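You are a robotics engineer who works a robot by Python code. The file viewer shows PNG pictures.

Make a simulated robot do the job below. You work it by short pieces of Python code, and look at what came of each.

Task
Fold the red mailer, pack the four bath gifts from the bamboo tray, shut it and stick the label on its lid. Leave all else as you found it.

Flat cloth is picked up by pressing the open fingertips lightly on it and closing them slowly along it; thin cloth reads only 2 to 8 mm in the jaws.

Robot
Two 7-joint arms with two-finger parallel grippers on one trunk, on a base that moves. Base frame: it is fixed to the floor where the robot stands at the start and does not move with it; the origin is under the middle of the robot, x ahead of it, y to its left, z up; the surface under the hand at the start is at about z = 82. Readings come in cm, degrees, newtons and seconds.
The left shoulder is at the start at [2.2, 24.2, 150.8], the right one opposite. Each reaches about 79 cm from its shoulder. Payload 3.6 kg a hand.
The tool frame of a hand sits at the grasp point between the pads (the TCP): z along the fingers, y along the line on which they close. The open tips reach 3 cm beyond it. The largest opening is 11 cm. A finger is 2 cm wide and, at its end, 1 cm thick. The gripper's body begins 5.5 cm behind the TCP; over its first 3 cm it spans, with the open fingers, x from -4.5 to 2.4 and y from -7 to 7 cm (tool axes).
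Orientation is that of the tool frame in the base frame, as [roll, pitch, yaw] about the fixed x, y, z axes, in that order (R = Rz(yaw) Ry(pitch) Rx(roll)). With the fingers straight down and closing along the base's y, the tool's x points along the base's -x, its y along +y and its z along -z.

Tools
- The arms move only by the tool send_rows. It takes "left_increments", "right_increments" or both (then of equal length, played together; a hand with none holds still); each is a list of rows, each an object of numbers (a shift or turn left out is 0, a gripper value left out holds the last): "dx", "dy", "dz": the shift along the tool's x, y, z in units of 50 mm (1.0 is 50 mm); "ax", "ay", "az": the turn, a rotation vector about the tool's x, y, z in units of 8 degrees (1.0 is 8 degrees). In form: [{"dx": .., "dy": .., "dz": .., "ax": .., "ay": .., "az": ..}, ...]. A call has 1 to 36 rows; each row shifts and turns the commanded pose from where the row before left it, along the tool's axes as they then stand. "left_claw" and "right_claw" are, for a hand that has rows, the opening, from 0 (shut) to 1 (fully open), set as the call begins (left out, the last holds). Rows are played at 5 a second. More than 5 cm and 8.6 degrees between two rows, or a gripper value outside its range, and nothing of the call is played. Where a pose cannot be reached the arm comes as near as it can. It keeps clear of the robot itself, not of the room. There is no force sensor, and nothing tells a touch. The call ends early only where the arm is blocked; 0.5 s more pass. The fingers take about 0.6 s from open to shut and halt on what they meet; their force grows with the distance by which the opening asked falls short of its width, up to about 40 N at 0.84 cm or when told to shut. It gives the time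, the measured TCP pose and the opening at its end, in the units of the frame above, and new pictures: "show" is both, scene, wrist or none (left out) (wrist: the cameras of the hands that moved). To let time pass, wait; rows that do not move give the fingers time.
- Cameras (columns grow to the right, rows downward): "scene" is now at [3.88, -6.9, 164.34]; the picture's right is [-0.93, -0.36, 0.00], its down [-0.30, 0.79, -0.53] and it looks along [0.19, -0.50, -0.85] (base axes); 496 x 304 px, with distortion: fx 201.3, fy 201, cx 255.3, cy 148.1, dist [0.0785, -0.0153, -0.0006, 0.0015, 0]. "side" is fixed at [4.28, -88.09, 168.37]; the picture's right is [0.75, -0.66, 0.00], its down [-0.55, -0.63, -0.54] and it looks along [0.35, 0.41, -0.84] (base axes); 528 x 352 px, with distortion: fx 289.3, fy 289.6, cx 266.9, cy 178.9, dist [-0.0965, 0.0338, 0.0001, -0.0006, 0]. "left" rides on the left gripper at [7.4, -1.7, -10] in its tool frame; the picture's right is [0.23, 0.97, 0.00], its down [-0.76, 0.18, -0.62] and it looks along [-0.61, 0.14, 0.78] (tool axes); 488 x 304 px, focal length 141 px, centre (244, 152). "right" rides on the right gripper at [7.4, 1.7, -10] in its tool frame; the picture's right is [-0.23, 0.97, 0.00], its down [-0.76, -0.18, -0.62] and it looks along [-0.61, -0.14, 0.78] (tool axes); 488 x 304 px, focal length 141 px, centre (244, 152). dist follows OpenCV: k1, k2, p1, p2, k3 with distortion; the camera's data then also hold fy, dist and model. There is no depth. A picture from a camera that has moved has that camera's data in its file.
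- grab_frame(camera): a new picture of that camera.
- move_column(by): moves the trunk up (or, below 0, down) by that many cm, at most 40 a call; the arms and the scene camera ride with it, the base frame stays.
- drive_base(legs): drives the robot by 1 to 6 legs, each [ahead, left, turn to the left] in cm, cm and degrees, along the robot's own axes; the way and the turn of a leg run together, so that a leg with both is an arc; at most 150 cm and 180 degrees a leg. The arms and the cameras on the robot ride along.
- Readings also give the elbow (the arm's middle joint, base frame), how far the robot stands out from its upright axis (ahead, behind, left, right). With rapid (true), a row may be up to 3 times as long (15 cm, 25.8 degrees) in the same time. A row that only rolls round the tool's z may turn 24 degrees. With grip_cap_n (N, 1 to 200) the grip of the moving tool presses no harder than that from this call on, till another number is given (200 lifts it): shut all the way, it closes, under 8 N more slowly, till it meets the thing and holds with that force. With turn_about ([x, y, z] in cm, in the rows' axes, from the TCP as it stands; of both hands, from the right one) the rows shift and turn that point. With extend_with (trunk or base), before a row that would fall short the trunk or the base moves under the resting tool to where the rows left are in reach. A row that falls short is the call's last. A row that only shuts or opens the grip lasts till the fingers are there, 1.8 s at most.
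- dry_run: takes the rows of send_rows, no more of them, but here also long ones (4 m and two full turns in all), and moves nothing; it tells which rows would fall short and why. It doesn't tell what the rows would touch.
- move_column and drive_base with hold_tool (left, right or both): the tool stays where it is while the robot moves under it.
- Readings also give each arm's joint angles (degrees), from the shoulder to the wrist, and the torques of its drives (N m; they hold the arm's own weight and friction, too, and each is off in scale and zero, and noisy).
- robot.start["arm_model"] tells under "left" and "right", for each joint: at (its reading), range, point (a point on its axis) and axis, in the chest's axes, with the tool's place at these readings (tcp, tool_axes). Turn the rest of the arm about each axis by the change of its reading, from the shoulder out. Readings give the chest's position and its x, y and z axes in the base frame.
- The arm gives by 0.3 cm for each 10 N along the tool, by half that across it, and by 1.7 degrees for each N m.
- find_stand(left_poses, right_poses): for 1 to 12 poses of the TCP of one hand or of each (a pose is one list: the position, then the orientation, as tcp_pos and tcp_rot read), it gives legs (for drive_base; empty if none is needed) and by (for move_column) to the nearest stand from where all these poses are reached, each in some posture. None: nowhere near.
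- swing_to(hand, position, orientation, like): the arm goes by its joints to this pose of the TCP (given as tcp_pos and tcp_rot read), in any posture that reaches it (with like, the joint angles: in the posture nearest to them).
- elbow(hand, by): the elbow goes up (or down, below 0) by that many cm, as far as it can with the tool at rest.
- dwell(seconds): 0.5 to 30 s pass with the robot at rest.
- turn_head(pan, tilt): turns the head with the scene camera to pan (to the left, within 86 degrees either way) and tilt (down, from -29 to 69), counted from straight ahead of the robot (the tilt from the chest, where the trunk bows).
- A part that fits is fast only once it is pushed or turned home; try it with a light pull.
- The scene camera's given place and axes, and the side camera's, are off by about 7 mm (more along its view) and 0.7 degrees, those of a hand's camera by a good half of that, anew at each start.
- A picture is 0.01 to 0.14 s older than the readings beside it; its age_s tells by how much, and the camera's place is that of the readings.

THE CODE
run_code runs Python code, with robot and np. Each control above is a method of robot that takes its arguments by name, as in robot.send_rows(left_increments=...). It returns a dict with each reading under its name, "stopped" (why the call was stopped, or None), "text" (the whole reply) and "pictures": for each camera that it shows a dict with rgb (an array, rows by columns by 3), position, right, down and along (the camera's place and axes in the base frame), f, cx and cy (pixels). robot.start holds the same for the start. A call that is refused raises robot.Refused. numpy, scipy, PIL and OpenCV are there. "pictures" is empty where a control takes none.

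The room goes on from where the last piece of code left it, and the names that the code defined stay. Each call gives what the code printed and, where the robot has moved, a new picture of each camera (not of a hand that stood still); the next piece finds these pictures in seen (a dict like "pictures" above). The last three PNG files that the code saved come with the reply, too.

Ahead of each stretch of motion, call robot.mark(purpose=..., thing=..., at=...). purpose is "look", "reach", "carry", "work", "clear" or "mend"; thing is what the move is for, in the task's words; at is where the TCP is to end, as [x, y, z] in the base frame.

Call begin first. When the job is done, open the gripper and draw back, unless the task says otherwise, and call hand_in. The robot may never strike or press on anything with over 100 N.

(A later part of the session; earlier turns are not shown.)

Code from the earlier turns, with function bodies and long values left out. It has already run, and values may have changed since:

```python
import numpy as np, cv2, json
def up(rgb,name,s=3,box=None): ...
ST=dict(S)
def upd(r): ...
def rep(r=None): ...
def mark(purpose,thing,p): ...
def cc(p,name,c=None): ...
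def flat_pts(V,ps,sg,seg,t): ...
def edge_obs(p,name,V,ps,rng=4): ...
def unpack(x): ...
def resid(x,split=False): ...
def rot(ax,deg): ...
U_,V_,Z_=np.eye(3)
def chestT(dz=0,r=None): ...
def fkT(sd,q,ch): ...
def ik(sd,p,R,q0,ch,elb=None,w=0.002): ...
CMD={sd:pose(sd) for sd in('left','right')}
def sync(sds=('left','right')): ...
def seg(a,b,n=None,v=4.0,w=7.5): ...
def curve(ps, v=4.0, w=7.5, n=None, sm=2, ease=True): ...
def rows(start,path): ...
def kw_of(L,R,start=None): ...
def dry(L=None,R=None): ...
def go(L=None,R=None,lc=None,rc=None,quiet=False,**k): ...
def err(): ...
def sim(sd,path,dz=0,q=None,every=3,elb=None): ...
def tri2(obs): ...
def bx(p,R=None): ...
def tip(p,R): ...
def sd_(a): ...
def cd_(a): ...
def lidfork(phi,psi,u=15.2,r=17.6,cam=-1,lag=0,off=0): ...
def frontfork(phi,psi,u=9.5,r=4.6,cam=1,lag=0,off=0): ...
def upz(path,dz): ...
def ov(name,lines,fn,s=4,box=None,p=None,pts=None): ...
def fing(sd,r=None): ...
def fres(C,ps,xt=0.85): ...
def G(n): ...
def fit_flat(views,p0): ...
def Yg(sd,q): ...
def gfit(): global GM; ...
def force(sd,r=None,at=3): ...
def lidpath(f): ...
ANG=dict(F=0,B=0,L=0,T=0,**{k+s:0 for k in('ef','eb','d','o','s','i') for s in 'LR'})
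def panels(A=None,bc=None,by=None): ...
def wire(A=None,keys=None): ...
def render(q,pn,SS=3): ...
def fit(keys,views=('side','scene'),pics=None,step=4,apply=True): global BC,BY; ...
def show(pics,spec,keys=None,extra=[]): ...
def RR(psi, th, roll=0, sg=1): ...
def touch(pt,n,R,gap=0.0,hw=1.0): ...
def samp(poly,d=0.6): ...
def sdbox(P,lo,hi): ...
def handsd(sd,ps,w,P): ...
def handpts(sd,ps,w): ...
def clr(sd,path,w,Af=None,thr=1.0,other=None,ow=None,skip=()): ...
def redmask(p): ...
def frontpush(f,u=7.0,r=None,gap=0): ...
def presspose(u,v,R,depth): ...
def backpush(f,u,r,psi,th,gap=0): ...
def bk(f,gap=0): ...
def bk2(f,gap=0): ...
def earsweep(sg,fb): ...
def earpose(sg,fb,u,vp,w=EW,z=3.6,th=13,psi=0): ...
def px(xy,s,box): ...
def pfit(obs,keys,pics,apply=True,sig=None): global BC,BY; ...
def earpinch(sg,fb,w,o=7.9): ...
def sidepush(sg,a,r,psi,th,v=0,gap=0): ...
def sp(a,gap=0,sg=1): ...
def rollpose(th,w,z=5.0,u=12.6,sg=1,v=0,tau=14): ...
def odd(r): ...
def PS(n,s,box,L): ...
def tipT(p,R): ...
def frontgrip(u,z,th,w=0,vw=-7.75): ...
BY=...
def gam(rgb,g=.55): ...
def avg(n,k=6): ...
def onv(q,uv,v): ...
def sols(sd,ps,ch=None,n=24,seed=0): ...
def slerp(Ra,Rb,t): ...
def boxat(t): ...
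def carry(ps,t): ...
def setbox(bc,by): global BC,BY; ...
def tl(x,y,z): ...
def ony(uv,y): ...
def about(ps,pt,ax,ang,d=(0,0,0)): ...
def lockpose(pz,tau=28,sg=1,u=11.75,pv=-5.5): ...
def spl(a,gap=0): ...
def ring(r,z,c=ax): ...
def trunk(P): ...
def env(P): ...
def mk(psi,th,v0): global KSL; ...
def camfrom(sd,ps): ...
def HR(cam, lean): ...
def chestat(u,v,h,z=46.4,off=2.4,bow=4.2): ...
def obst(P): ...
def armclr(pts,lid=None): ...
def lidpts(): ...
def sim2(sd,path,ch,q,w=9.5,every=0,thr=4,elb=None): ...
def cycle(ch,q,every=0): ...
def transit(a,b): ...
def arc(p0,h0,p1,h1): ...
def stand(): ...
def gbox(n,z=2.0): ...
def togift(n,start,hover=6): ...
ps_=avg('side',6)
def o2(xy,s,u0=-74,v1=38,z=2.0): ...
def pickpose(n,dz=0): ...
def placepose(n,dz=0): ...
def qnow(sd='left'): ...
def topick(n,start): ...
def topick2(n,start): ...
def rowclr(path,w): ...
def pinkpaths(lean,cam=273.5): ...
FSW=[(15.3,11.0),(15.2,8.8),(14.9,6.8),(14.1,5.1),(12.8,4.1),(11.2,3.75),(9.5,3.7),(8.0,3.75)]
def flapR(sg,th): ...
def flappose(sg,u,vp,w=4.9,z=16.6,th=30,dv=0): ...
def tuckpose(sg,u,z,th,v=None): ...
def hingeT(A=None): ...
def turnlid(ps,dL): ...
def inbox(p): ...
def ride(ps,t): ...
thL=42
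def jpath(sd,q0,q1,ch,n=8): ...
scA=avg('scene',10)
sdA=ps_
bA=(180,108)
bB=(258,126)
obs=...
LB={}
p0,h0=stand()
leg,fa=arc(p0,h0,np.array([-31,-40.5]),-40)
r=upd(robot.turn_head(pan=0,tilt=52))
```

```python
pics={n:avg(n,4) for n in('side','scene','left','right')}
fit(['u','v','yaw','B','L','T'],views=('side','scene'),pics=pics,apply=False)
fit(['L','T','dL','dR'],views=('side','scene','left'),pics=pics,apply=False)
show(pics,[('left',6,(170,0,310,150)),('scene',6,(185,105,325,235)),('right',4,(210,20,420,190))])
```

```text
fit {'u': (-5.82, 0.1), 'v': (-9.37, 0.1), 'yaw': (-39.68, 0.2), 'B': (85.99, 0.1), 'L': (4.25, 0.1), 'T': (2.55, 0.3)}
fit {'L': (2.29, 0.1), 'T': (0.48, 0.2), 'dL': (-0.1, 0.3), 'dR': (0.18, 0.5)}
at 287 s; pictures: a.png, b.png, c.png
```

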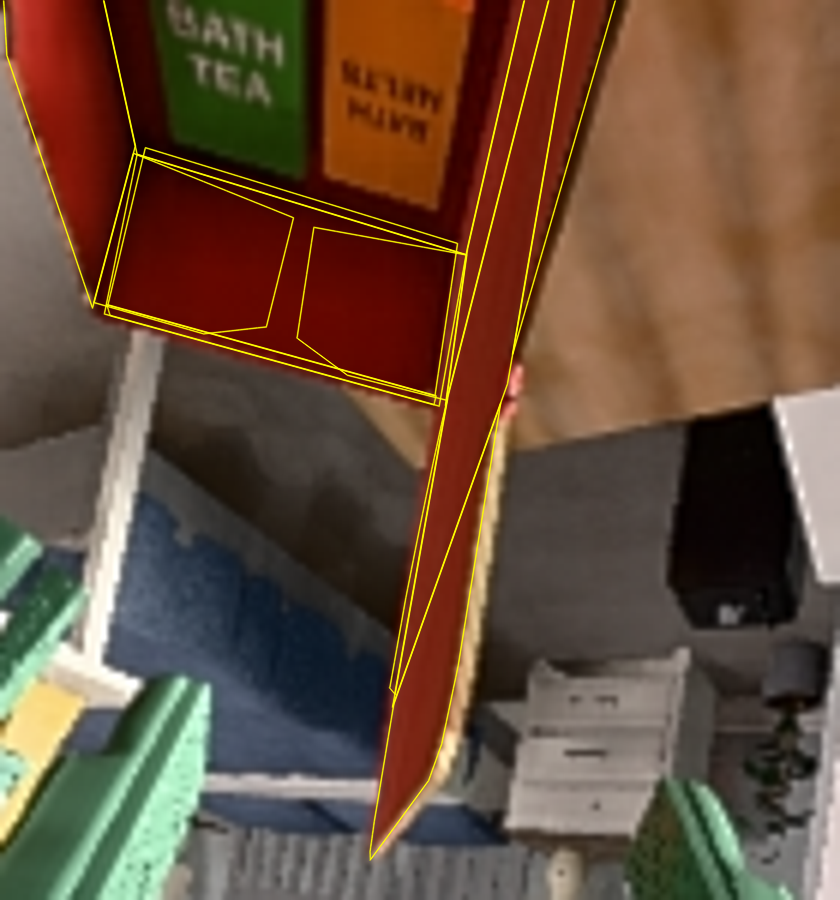

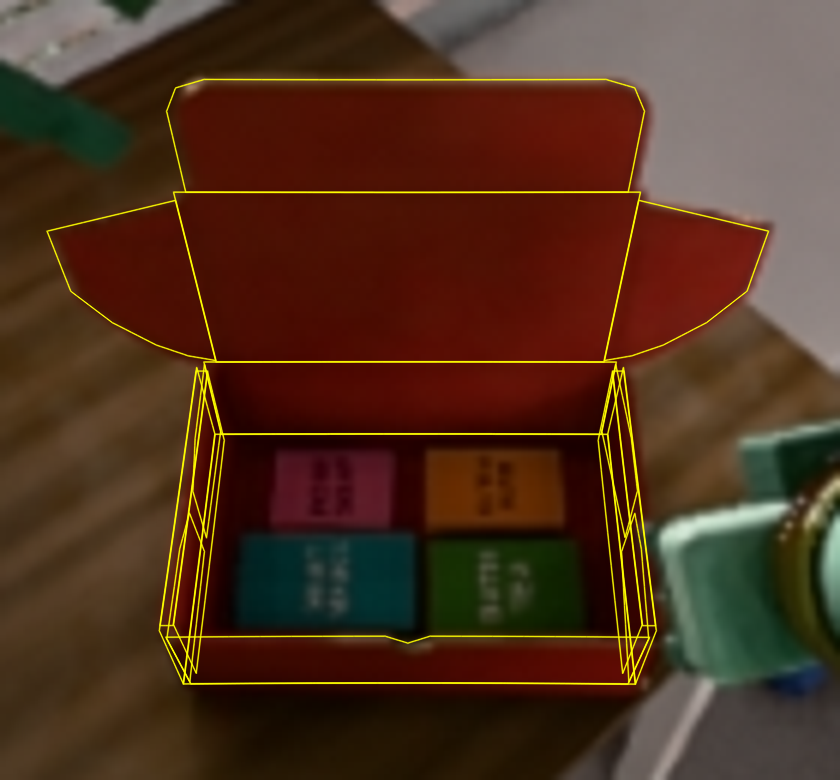

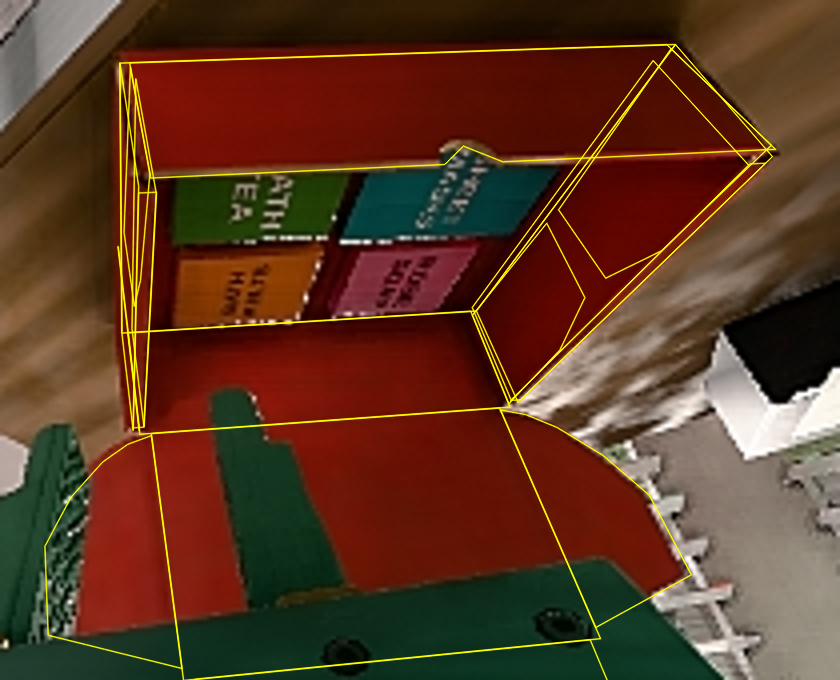

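```python
LV=7.95; thR=22; ZF=17.2
Rf=flapR(1,thR); R0=rot(Z_,-BY)@CMD['right'][1]; print(inbox(CMD['right'][0]+3*CMD['right'][1][:,2]))
def fpR(u,vp,**k): return flappose(1,u,vp+.1,z=k.pop('z',ZF),th=thR,**k)
cands={}
cands['A']=curve([CMD['right'],tip([20,-2,17.5],slerp(R0,Rf,.55)),fpR(22,9),fpR(19,11),fpR(*FSW[0])],v=4.5,w=8)
Rm=rot(U_,25)@slerp(R0,Rf,.5)
cands['B']=curve([CMD['right'],tip([19.5,0,18],Rm),fpR(22,9),fpR(19,11),fpR(*FSW[0])],v=4.5,w=8)
Rm=rot(U_,40)@slerp(R0,Rf,.5)
cands['C']=curve([CMD['right'],tip([19.5,1,18],Rm),fpR(22,9),fpR(19,11),fpR(*FSW[0])],v=4.5,w=8)
for k,P in cands.items():
    print(k,len(P)); dry(None,P+[fpR(*s) for s in FSW[1:]])
    sim2('right',P,chestT(),qnow('right'),4.9,every=4)
```

```text
[13.15 -8.2  18.44]
A 19
dry: every row is in reach
  0 [ -1. -25.  21.] q [  -6.   -2.  -21.  141.   44. -136.   57.] e 0.0 elb [-14. -54.  21.] wr [ -5. -33.  38.]
  4 [  4. -25.  21.] q [   5.  -23.    7.  130.   68. -164.   75.] e 0.9 elb [-17. -43.  23.] wr [  5. -31.  38.]
  8 [  9. -24.  20.] q [  17.   17.   -3.  109.  116. -149.  122.] e 0.0 elb [  3. -52.  24.] wr [ 17. -30.  36.]
  12 [ 14. -21.  19.] q [  27.   17.    2.   82.  123. -142.  128.] e 0.0 elb [  6. -48.  26.] wr [ 27. -29.  32.]
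  16 [ 20. -15.  19.] q [  43.   14.    8.   44.  118. -130.  126.] e 0.0 elb [ 10. -42.  31.] wr [ 33. -26.  26.]
  18 [ 17. -10.  19.] q [  44.    9.    7.   43.  111. -122.  123.] e 0.0 elb [  8. -39.  31.] wr [ 30. -21.  26.]
  worst {'card': (35.6, 5), 'disp': (54.1, 0), 'blind': (54.7, 18), 'table': (20.9, 18), 'box': (13.7, 18), 'hcard': (36.3, 0), 'hdisp': (43.9, 0), 'hblind': (44.5, 18), 'hbox': (1.7, 18), '-e': (-1.6, 5), 'j4': (3.2, 0)}
B 20
dry: every row is in reach
  0 [ -1. -25.  21.] q [  -6.   -0.  -21.  141.   44. -133.   57.] e 0.0 elb [-13. -55.  21.] wr [ -4. -33.  38.]
  4 [  6. -24.  21.] q [   3.   -8.    5.  131.   74. -144.   72.] e 0.0 elb [-12. -49.  21.] wr [  7. -33.  37.]
  8 [ 11. -22.  20.] q [  14.    1.   13.  112.   98. -146.  100.] e 0.0 elb [ -4. -47.  22.] wr [ 17. -32.  35.]
  12 [ 15. -19.  20.] q [  25.    9.   12.   87.  111. -141.  119.] e 0.0 elb [  3. -46.  25.] wr [ 25. -30.  32.]
  16 [ 19. -16.  19.] q [  39.   12.   14.   55.  116. -136.  128.] e 0.0 elb [  8. -43.  29.] wr [ 32. -27.  27.]
  19 [ 17. -10.  19.] q [  45.    6.   13.   43.  107. -125.  124.] e 0.0 elb [  7. -39.  31.] wr [ 30. -21.  26.]
  worst {'card': (41.7, 4), 'disp': (54.3, 0), 'blind': (54.7, 19), 'table': (20.9, 19), 'box': (13.5, 19), 'hcard': (36.5, 0), 'hdisp': (43.9, 0), 'hblind': (44.5, 19), 'hbox': (1.3, 12), '-e': (-0.0, 19), 'j4': (2.9, 0)}
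C 20
dry: every row is in reach
  0 [ -1. -25.  21.] q [  -7.    1.  -22.  141.   43. -130.   56.] e 0.0 elb [-12. -55.  21.] wr [ -4. -33.  38.]
  4 [  6. -23.  21.] q [  -2.    1.    3.  131.   67. -118.   61.] e 0.0 elb [-10. -54.  21.] wr [  7. -35.  35.]
  8 [ 12. -21.  20.] q [  10.    6.   10.  112.   88. -122.   85.] e 0.0 elb [ -3. -51.  22.] wr [ 17. -34.  34.]
  12 [ 16. -19.  19.] q [  22.   14.    8.   88.  106. -125.  109.] e 0.0 elb [  4. -49.  25.] wr [ 25. -30.  31.]
  16 [ 19. -16.  19.] q [  37.   16.    5.   56.  119. -127.  123.] e 0.0 elb [  9. -44.  29.] wr [ 32. -27.  27.]
  19 [ 17. -10.  19.] q [  44.   10.    3.   43.  113. -120.  122.] e 0.0 elb [  8. -40.  31.] wr [ 30. -21.  26.]
  worst {'card': (42.4, 0), 'disp': (54.5, 0), 'blind': (54.7, 19), 'table': (20.9, 19), 'box': (13.8, 19), 'hcard': (36.5, 0), 'hdisp': (43.9, 0), 'hblind': (44.5, 19), 'hbox': (1.2, 11), '-e': (-0.0, 19), 'j4': (2.6, 0)}
at 287 s; pictures: scene, side
```

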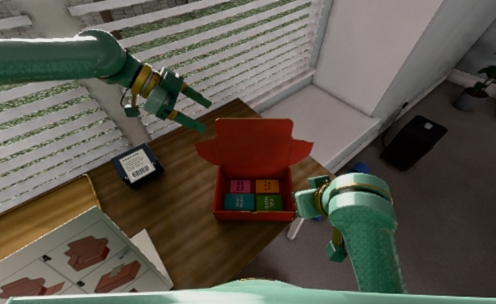

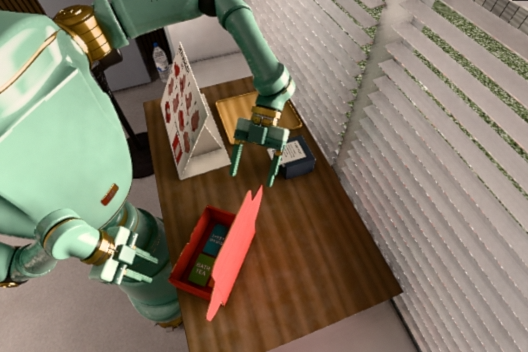

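```python
Rm=rot(U_,38)@slerp(R0,Rf,.5)
PR=curve([CMD['right'],tip([21.3,0,18],Rm),fpR(22.8,8.5),fpR(19.5,11),fpR(*FSW[0])],v=4.5,w=8)
print([round(float(min(v.min() for v in handsd('right',ps,4.9,lidpts()).values())),1) for ps in PR])
tk=tuckpose(-1,-6.5,26.2,thL)
PL=[CMD['left']]*(len(PR)-6)+curve([CMD['left'],tk],n=6)
if dry(PL,PR):
    mark('reach',"tuck and right dust flap of the mailer's lid",PR[-1][0])
    ok=go(PL,PR,rc=4.9/11,quiet=True)
    if ok: go([CMD['left']],None,lc=0)
    print(force('left'))
```

```text
[10.4, 10.6, 11.1, 10.6, 9.0, 7.5, 6.0, 4.8, 3.9, 3.4, 3.0, 2.6, 2.9, 3.5, 4.2, 4.4, 4.0, 3.5, 2.2, 1.7]
dry: every row is in reach
left t 292.7 p [-7.71  2.77 28.31] err [-0.09  0.13 -0.13] rerr [ 0.03  0.24 -0.25] w 0.17 elb [-46.   8.  49.] q [  88.   42. -103.   92.  144.  -50.  -52.] tq [14.34 -0.21  8.38  0.3   0.73  0.56  0.  ]
right t 292.7 p [ 16.56 -10.29  18.64] err [-0.01 -0.08  0.09] rerr [ 0.27 -0.09  0.15] w 4.96 elb [  8. -40.  30.] q [  43.   10.    3.   46.  114. -120.  124.] tq [15.77  1.96  1.09  5.73  0.94  0.46  0.02]
[-1.54  0.88 -2.09]
at 293 s; pictures: scene, right, left, side
```

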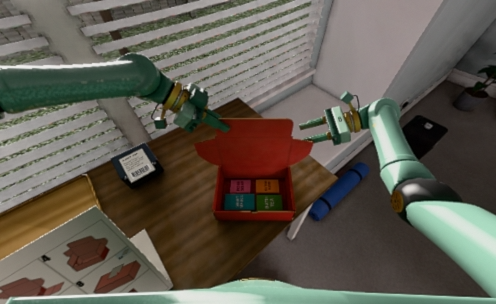

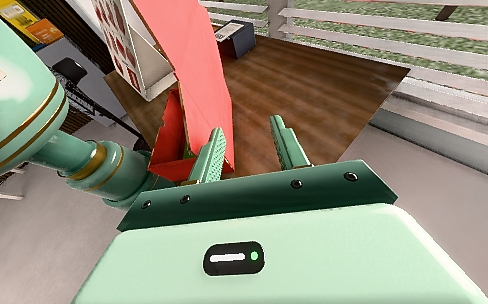

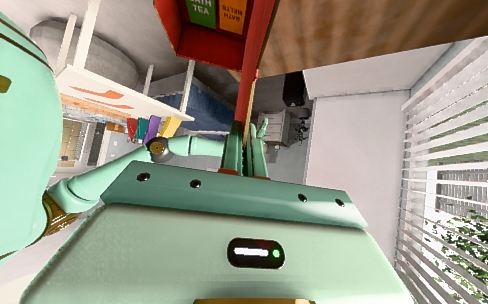

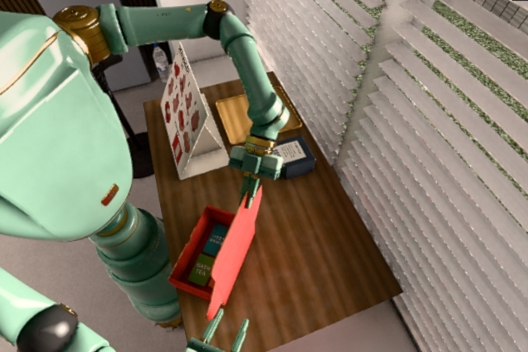

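```python
PS_=curve([fpR(*s) for s in FSW],n=10,sm=0,ease=False)
mark('work',"right dust flap of the mailer's lid",PS_[-1][0])
ok=go(None,PS_); print(force('right'),force('left'))
pics={n:avg(n,3) for n in('side','scene','left','right')}
ANG['dR']=128
show(pics,[('right',4,(140,20,340,200)),('scene',6,(185,105,335,235)),('side',5,(150,170,290,340))])
```

```text
left t 295.2 p [-7.69  2.81 28.34] err [-0.07  0.17 -0.1 ] rerr [ 0.08  0.2  -0.07] w 0.21 elb [-46.   9.  49.] q [  88.   42. -103.   91.  143.  -50.  -51.] tq [14.59 -0.02  8.13  1.21  0.93  0.43  0.01]
right t 295.2 p [  6.19 -11.21  18.62] err [-0.13 -0.1   0.07] rerr [ 0.23 -0.19  0.06] w 4.96 elb [  0. -44.  24.] q [  24.    4.    1.   77.  111. -117.  137.] tq [12.63 -0.75  0.84  5.65  0.97  0.83 -0.09]
[ 0.76 -2.3  -1.3 ] [ 0.18  2.15 -3.16]
at 295 s; pictures: scene, right, side, a.png, b.png, c.png
```

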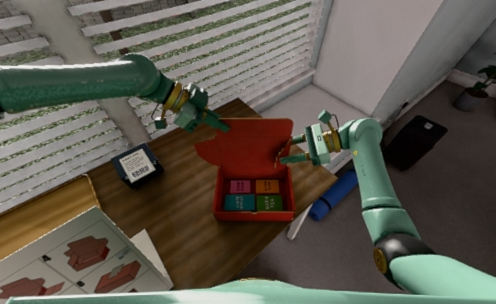

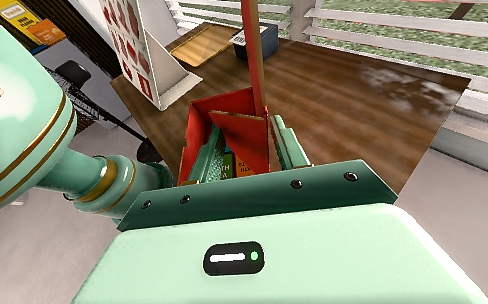

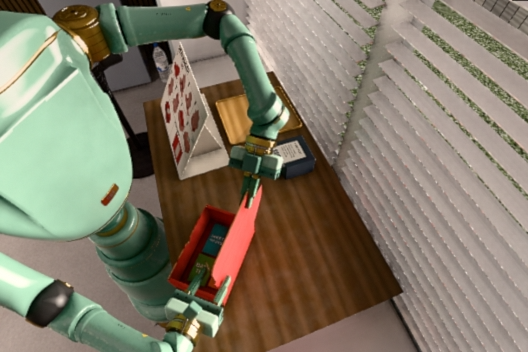

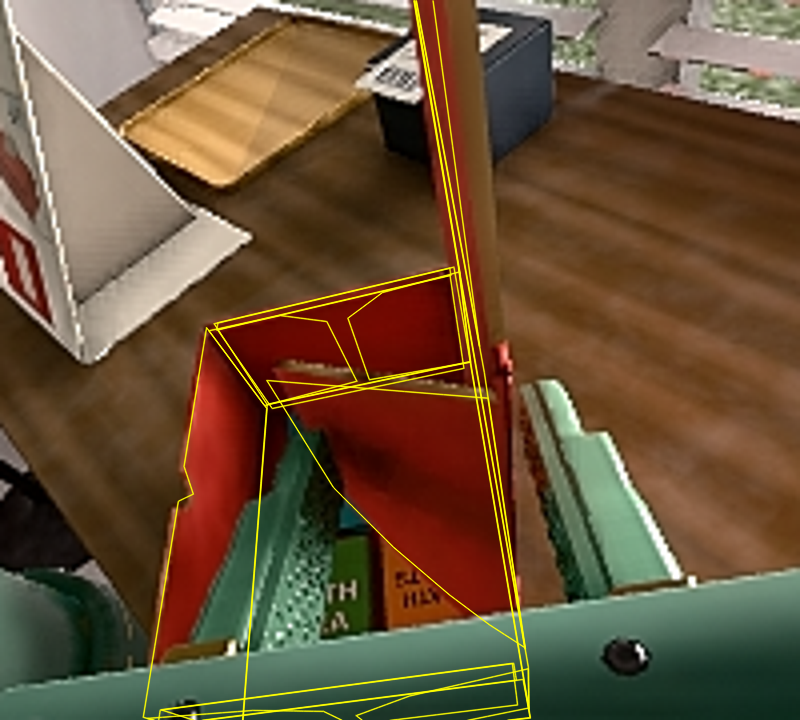

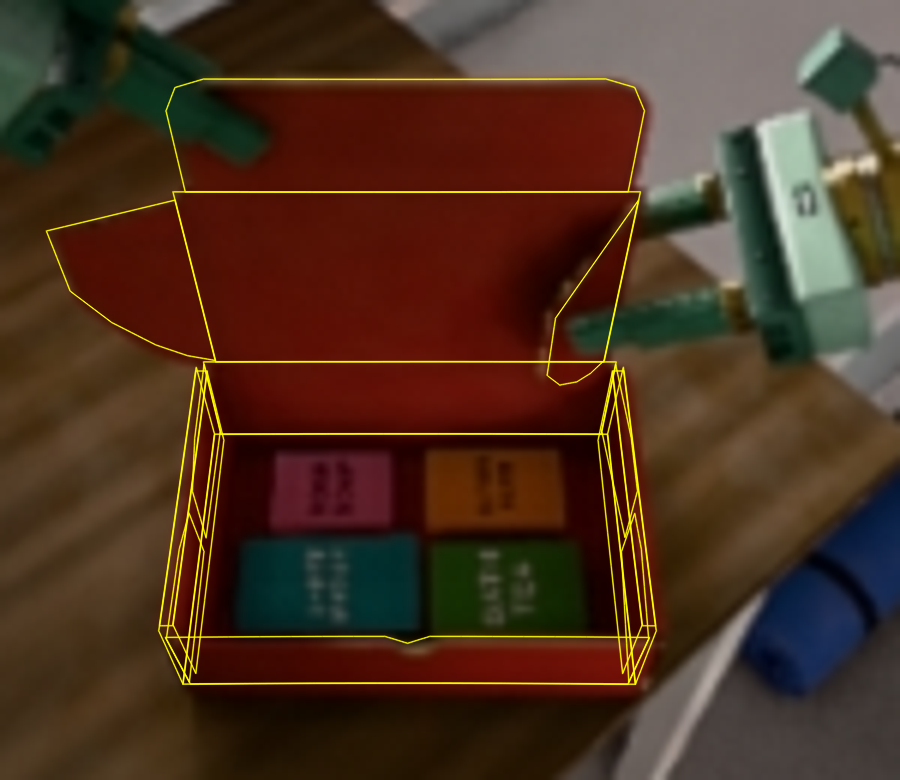

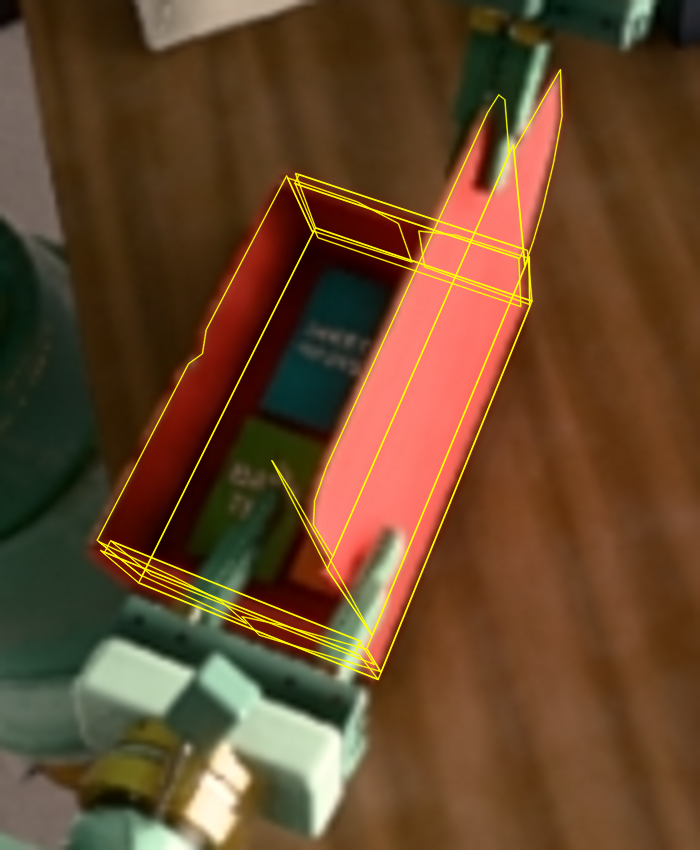

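```python
def cpose(sg,u,vc,z,th): return tip([sg*u,vc,z],flapR(sg,th))
mark('work',"right dust flap of the mailer's lid",cpose(1,7.8,7.95,ZF,thR)[0])
ok=go(None,seg(CMD['right'],cpose(1,7.8,7.45,ZF,thR),2),rc=3.4/11,quiet=True); print(ST['right_gripper_width'],force('right'))
if ok: ok=go(None,[cpose(1,7.8,7.95,ZF,thR)]*2,rc=.1/11); print(force('right'),force('left'))
pics={n:avg(n,3) for n in('side','scene','left','right')}
ANG['dR']=176
show(pics,[('right',5,(160,20,320,190)),('scene',6,(185,105,335,235))])
```

```text
3.47 [ 0.13 -2.57 -0.94]
left t 296.5 p [-7.66  2.82 28.32] err [-0.04  0.18 -0.12] rerr [ 0.12  0.03 -0.13] w 0.21 elb [-46.   9.  49.] q [  88.   42. -103.   91.  144.  -50.  -52.] tq [14.46 -0.62  7.58  1.58  0.88  0.41  0.17]
right t 296.5 p [ 7.06 -9.91 18.51] err [-0.16 -0.19 -0.04] rerr [0.12 0.03 0.61] w 0.69 elb [  1. -43.  25.] q [  28.    4.    0.   72.  111. -116.  135.] tq [14.4   0.59  1.37  5.71  0.91  1.04  0.09]
[-1.71 -2.6  -1.58] [-0.58  2.98 -1.91]
at 297 s; pictures: scene, right, side, a.png, b.png
```

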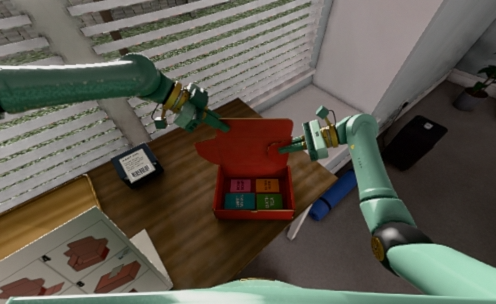

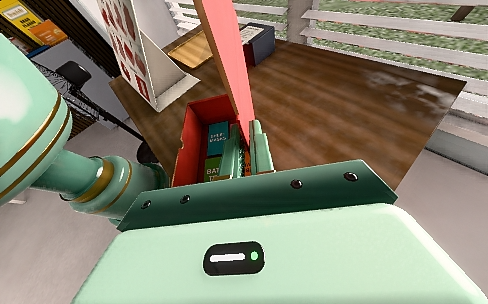

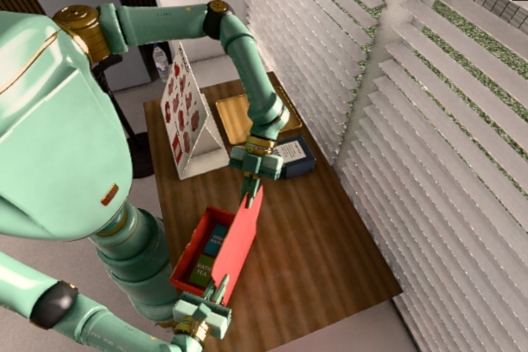

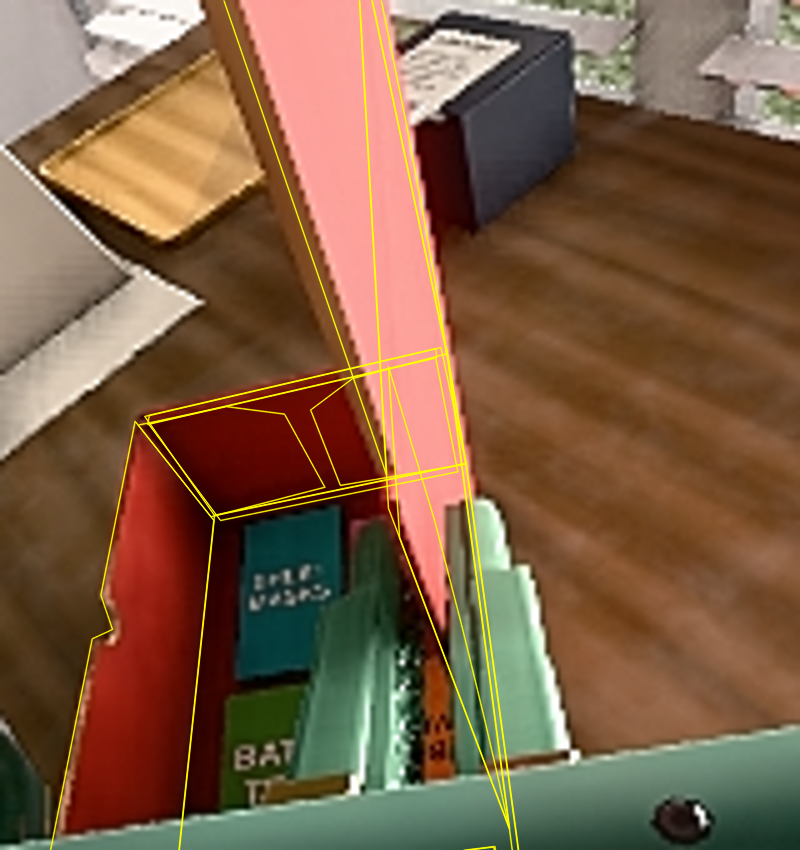

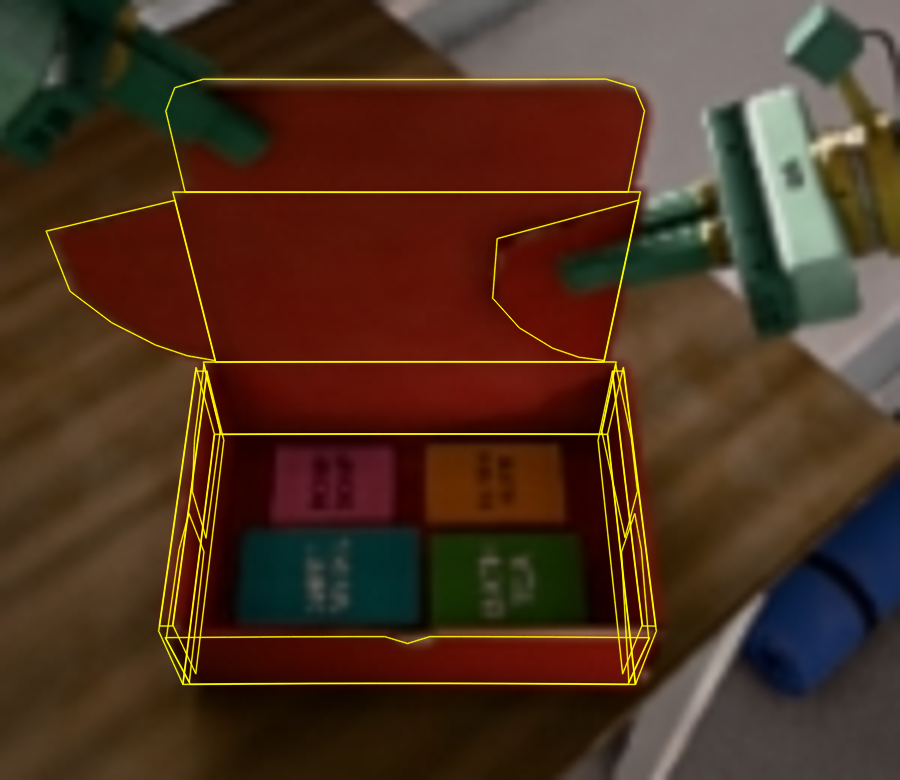

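```python
fit(['u','v','yaw','L','T'],views=('side','scene','left'),pics=pics,apply=False)
ZL=15.9
def fpL(u,vp,**k): return flappose(-1,u+.3,vp+.15,z=k.pop('z',ZL),th=thL,**k)
PL=curve([CMD['left'],tuckpose(-1,-14,27.8,thL),fpL(15.8,11.2,z=25),fpL(*FSW[0])],v=4.2)
PS_=curve([fpL(*s) for s in FSW],n=10,sm=0,ease=False)
print([round(float(min(v.min() for v in handsd('left',ps,4.9,lidpts()).values())),1) for ps in PL])
dry(PL+PS_,None); q=sim2('left',PL+PS_,chestT(),qnow(),4.9,every=3)
```

```text
fit {'u': (-5.5, 0.1), 'v': (-9.01, 0.1), 'yaw': (-39.69, 0.1), 'L': (2.95, 0.0), 'T': (2.95, 0.3)}
[2.4, 2.4, 3.5, 4.1, 2.4, 1.8, 1.7]
dry: every row is in reach
  0 [-9.  4. 29.] q [  88.   45. -102.   92.  145.  -52.  -53.] e 0.0 elb [-47.   9.  49.] wr [-20.  13.  42.]
  3 [-12.  12.  27.] q [ 84.  44. -98.  73. 156. -68. -64.] e 0.0 elb [-47.   9.  48.] wr [-22.  21.  40.]
  6 [-11.  13.  18.] q [ 73.  37. -96.  58. 158. -68. -75.] e 0.0 elb [-44.   7.  43.] wr [-22.  22.  31.]
  9 [-13.  10.  18.] q [ 73.  44. -98.  72. 153. -59. -74.] e 0.0 elb [-48.   8.  43.] wr [-24.  19.  31.]
  12 [-14.   6.  18.] q [  74.   47. -101.   83.  147.  -51.  -71.] e 0.0 elb [-49.   8.  44.] wr [-24.  15.  31.]
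  15 [-11.   3.  18.] q [  75.   43. -102.   85.  144.  -46.  -67.] e 0.0 elb [-47.   8.  44.] wr [-22.  12.  31.]
  16 [-10.   3.  18.] q [  75.   42. -103.   85.  143.  -44.  -66.] e 0.0 elb [-47.   8.  44.] wr [-21.  12.  31.]
  worst {'card': (10.2, 15), 'disp': (15.8, 12), 'blind': (11.1, 4), 'table': (25.1, 16), 'box': (7.4, 16), 'hcard': (14.3, 13), 'hdisp': (8.0, 10), 'hblind': (11.3, 4), 'hbox': (-0.4, 8), '-e': (-0.0, 16), 'j4': (52.3, 0)}
at 297 s; pictures: scene, side
```

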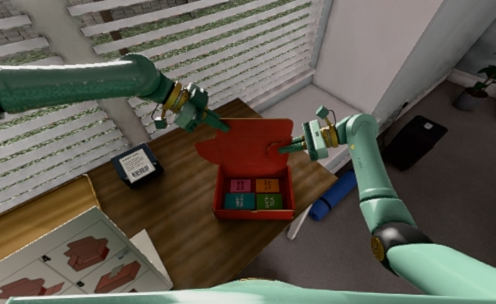

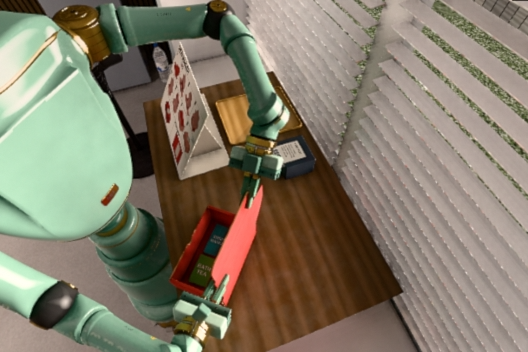

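```python
mark('reach',"left dust flap of the mailer's lid",PL[-1][0])
ok=go([CMD['left']]+PL,None,lc=4.9/11); print(force('right'),force('left'))
pics={n:avg(n,3) for n in('side','scene','left','right')}
fit(['u','v','yaw','L','T'],views=('side','scene','right'),pics=pics,apply=False)
fit(['u','v','yaw','L','T'],views=('side','scene','left'),pics=pics,apply=False)
show(pics,[('left',4,(120,0,340,200)),('scene',6,(175,105,335,235)),('side',5,(150,170,290,340))])
```

```text
left t 299.0 p [-11.11  12.83  18.02] err [-0.11  0.02 -0.12] rerr [-0.18 -0.11  0.03] w 4.92 elb [-44.   6.  40.] q [ 64.  36. -78.  57. 145. -75. -68.] tq [15.42  1.86  5.81  1.78  0.66  0.2  -0.01]
right t 299.0 p [ 7.1  -9.89 18.51] err [-0.12 -0.18 -0.04] rerr [0.16 0.13 0.01] w 0.68 elb [  1. -43.  25.] q [  28.    4.    0.   72.  110. -116.  135.] tq [13.35 -0.26  1.19  5.84  0.97  0.69 -0.04]
[-0.   -0.67 -1.87] [-0.5   0.73 -0.74]
fit {'u': (-5.58, 0.1), 'v': (-8.78, 0.0), 'yaw': (-40.56, 0.1), 'L': (1.35, 0.0), 'T': (3.67, 0.1)}
fit {'u': (-5.77, 0.1), 'v': (-8.69, 0.1), 'yaw': (-40.99, 0.1), 'L': (1.49, 0.1), 'T': (5.15, 0.4)}
at 299 s; pictures: scene, left, side, a.png, b.png, c.png
```

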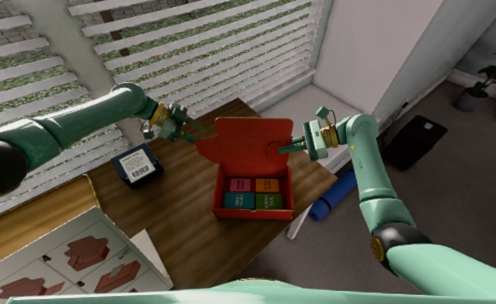

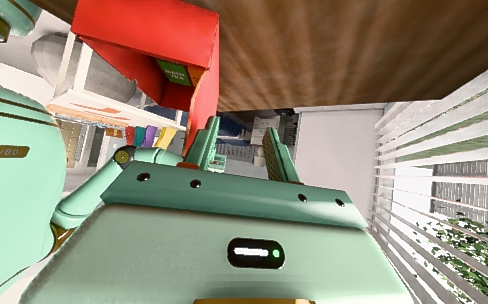

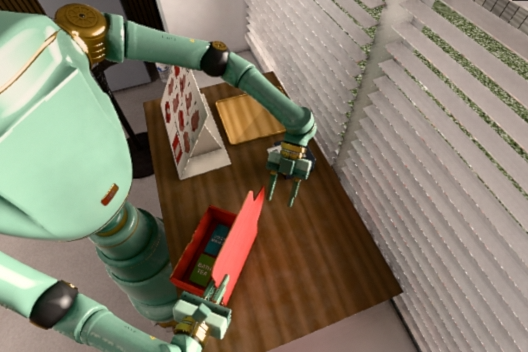

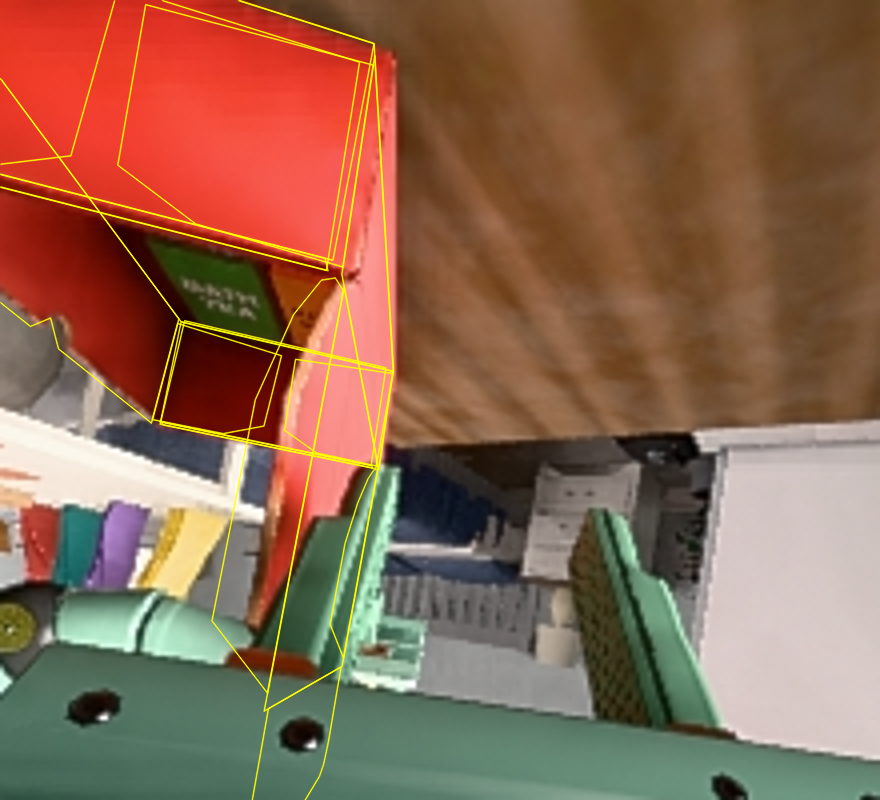

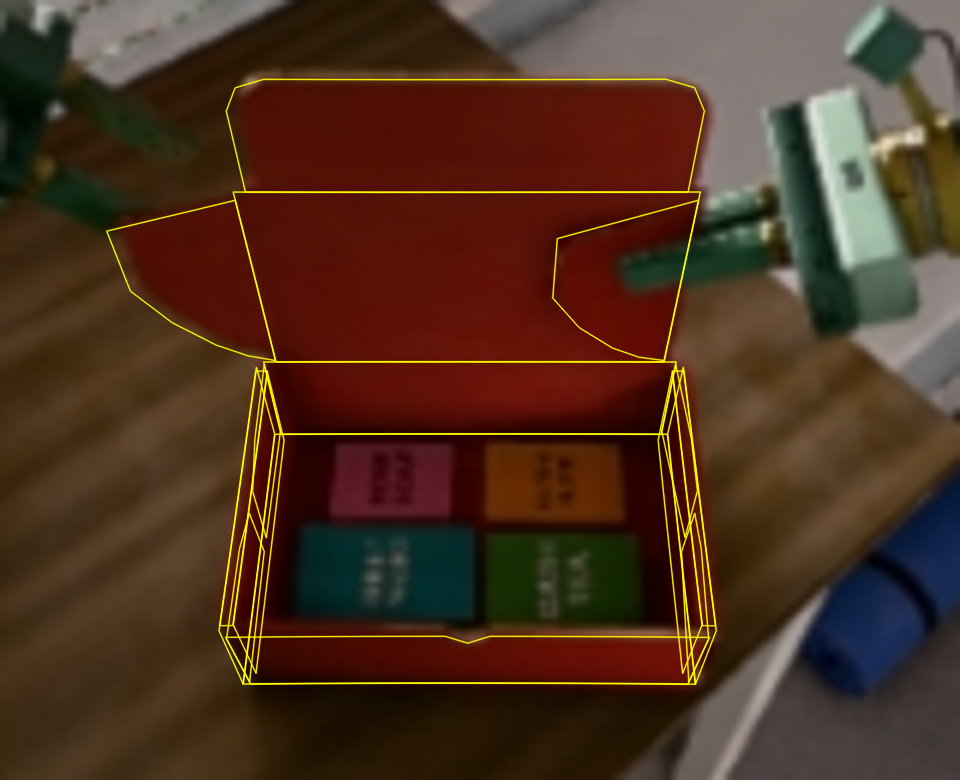

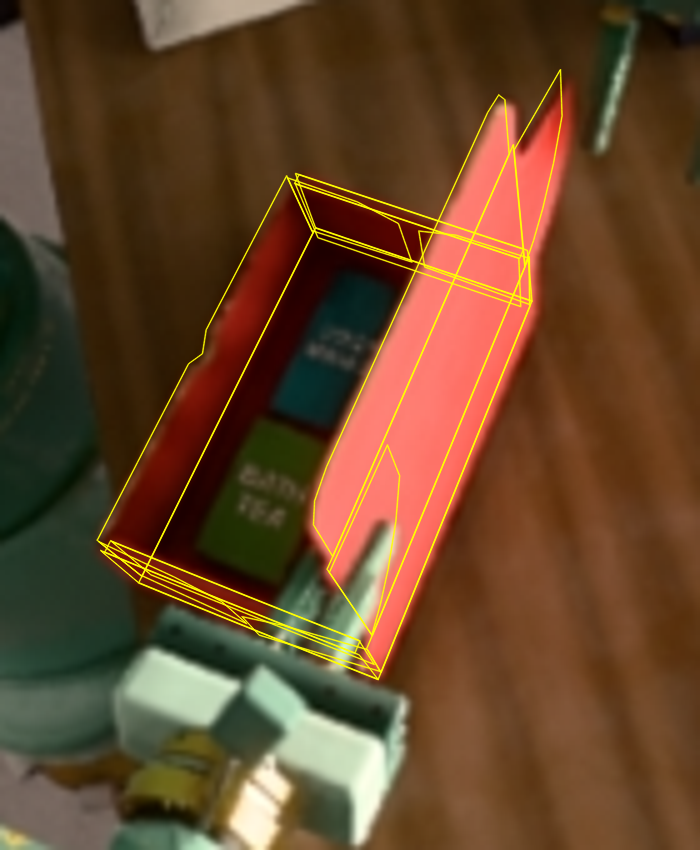

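```python
BC=np.array([-5.7,-8.73,.23]); BY=-40.8; ANG.update(L=1.5,T=3,dR=173)
PS_=curve([CMD['left']]+[fpL(*s) for s in FSW[1:]],n=10,sm=0,ease=False)
mark('work',"left dust flap of the mailer's lid",PS_[-1][0])
ok=go(PS_,None); print(force('right'),force('left'))
pics={n:avg(n,3) for n in('side','scene','left','right')}
ANG['dL']=130
fit(['u','v','yaw','L','dL'],views=('side','scene','right'),pics=pics,apply=False)
show(pics,[('left',4,(120,0,340,200)),('scene',6,(175,105,335,235)),('side',5,(150,170,290,340))])
```

```text
left t 301.5 p [-9.44  2.83 18.07] err [ 0.08 -0.12 -0.07] rerr [-0.   0.  -0.1] w 4.93 elb [-47.   6.  40.] q [ 62.  41. -82.  82. 131. -58. -56.] tq [14.21  1.41  7.4   2.24  0.67  0.68  0.1 ]
right t 301.5 p [ 7.07 -9.91 18.41] err [-0.15 -0.2  -0.14] rerr [ 0.04  0.1  -0.01] w 0.68 elb [  1. -43.  25.] q [  28.    4.    0.   72.  110. -116.  134.] tq [12.72 -1.52  0.62  6.16  1.    0.69 -0.04]
[ 1.89 -1.55 -1.63] [-1.98  0.26 -1.32]
fit {'u': (-5.57, 0.1), 'v': (-8.77, 0.1), 'yaw': (-41.03, 0.1), 'L': (1.07, 0.0), 'dL': (151.54, 0.4)}
at 302 s; pictures: scene, left, side, a.png, b.png, c.png
```

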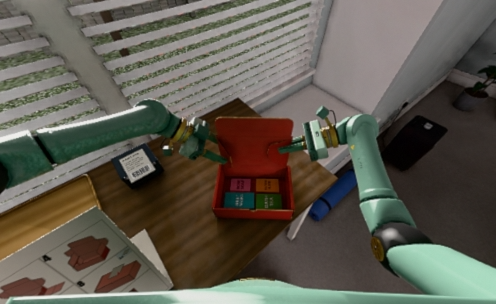

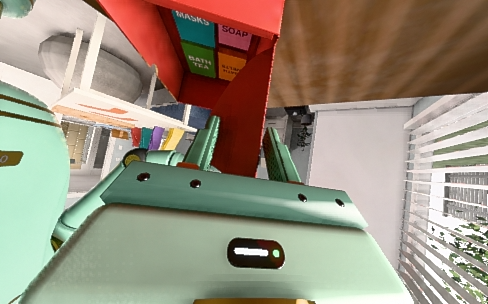

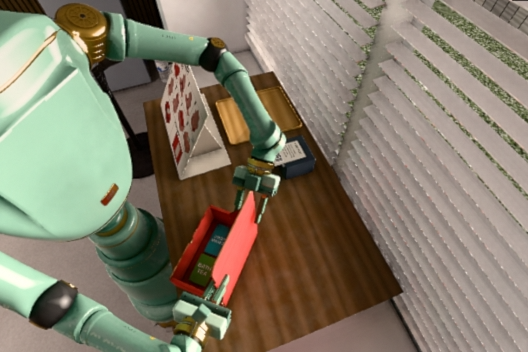

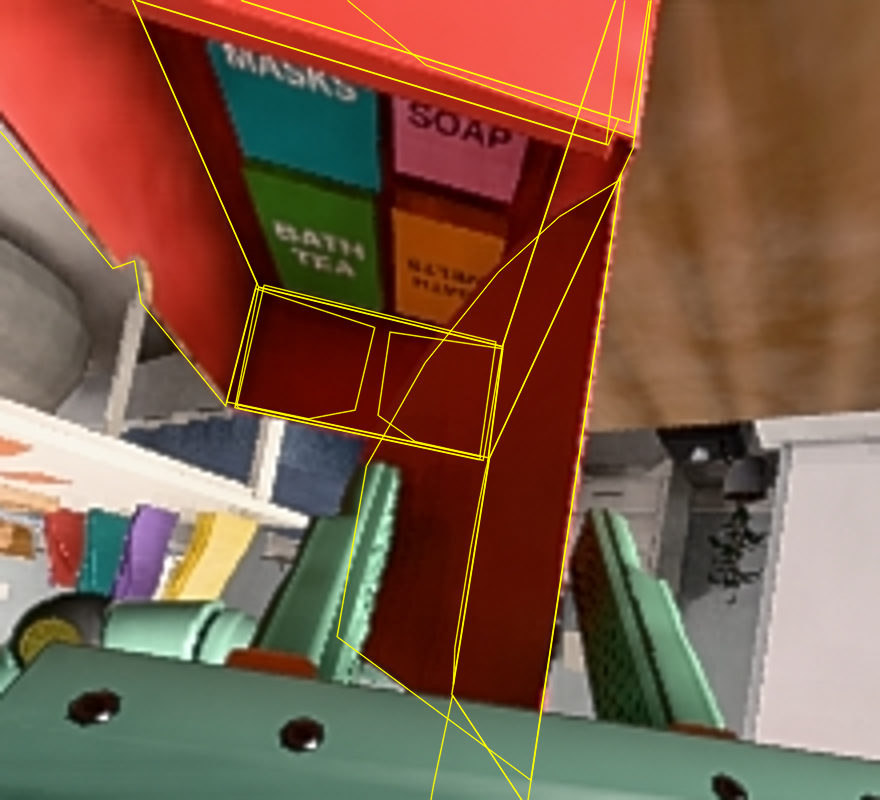

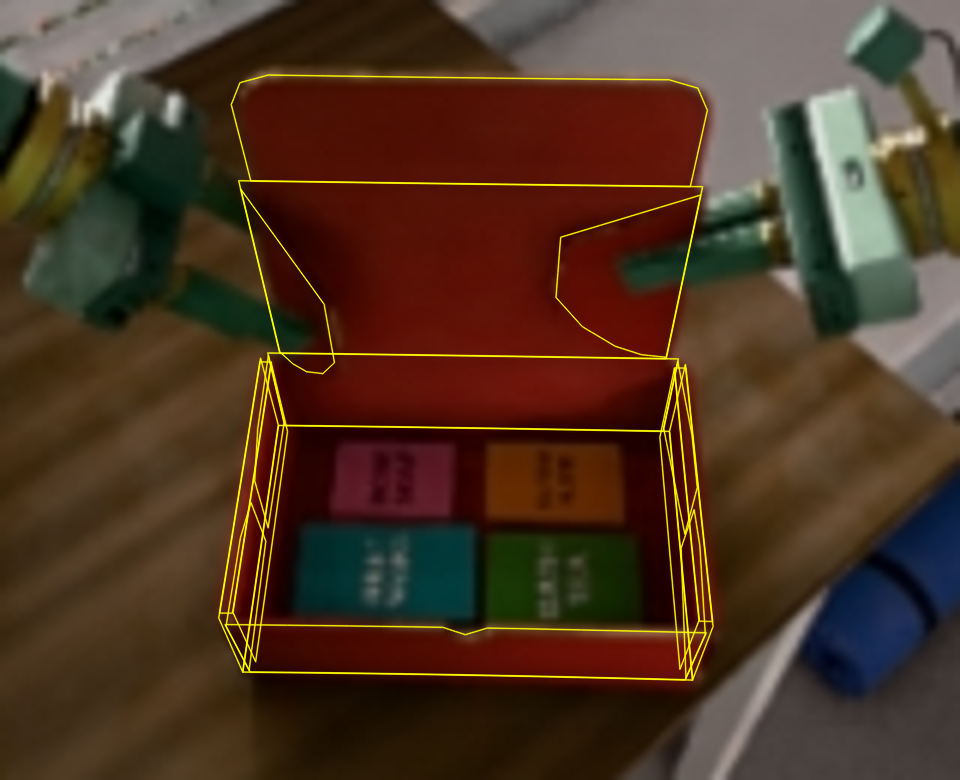

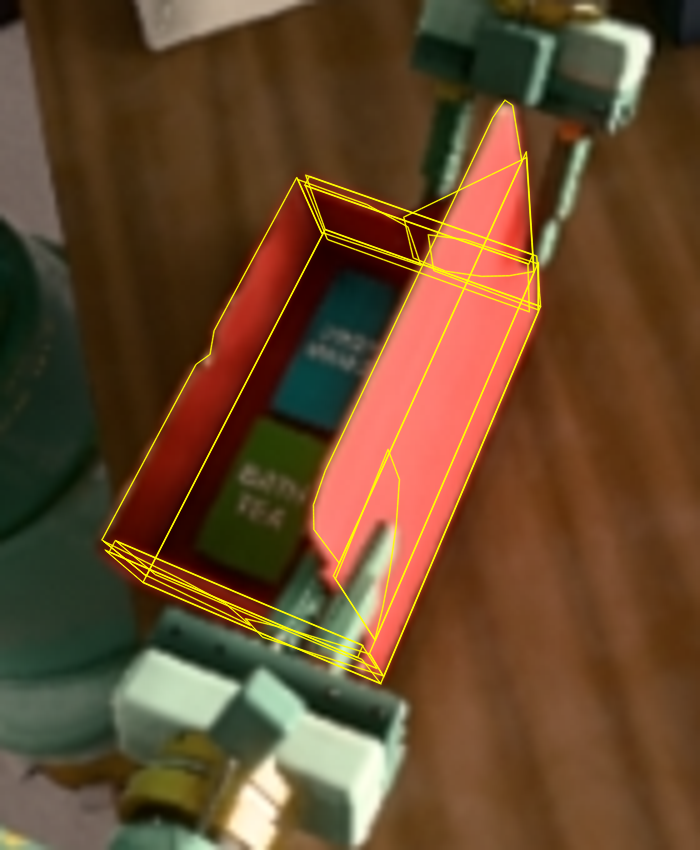

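```python
BC=np.array([-5.65,-8.75,.23]); BY=-40.9; ANG.update(L=1.3)
mark('work',"left dust flap of the mailer's lid",cpose(-1,8.0,7.85,ZL,thL)[0])
ok=go(seg(CMD['left'],cpose(-1,8.0,7.4,ZL,thL),2),None,lc=3.4/11,quiet=True); print(ST['left_gripper_width'],force('left'))
if ok: ok=go([cpose(-1,8.0,7.8,ZL,thL)]*2,None,lc=.55/11,quiet=True); print(ST['left_gripper_width'],force('right'),force('left'))
if ok and ST['left_gripper_width']<1.1:
    PL=curve([CMD['left'],cpose(-1,10,6.9,ZL+.8,thL),cpose(-1,14.5,7.2,ZL+4,thL)],n=4,ease=False)
    mark('clear',"left dust flap of the mailer's lid",PL[-1][0])
    ok=go(PL,None,lc=4.5/11)
pics={n:avg(n,3) for n in('side','scene','left','right')}
ANG['dL']=96
fit(['u','v','yaw','L','dL'],views=('side','scene','left'),pics=pics,apply=False)
show(pics,[('left',4,(120,0,340,200)),('scene',6,(175,105,335,235)),('side',5,(150,170,290,340))])
```

```text
3.44 [-2.3   0.   -1.96]
0.75 [ 1.57  0.37 -1.63] [-0.29 -0.83 -2.71]
left t 304.2 p [-13.67   7.76  22.07] err [-0.09  0.11 -0.07] rerr [ 0.22 -0.06 -0.18] w 4.51 elb [-50.   7.  42.] q [ 66.  48. -80.  83. 139. -66. -58.] tq [12.93  2.07  7.34  1.79  0.77  0.26 -0.03]
right t 304.2 p [ 7.1  -9.82 18.59] err [-0.12 -0.1   0.04] rerr [ 0.09  0.05 -0.09] w 0.67 elb [  1. -43.  25.] q [  28.    4.    0.   72.  110. -116.  135.] tq [13.28 -0.23  0.84  6.17  0.88  0.49  0.05]
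fit {'u': (-5.59, 0.1), 'v': (-8.58, 0.1), 'yaw': (-42.22, 0.1), 'L': (2.57, 0.1), 'dL': (89.78, 0.5)}
at 304 s; pictures: scene, left, side, a.png, b.png, c.png
```

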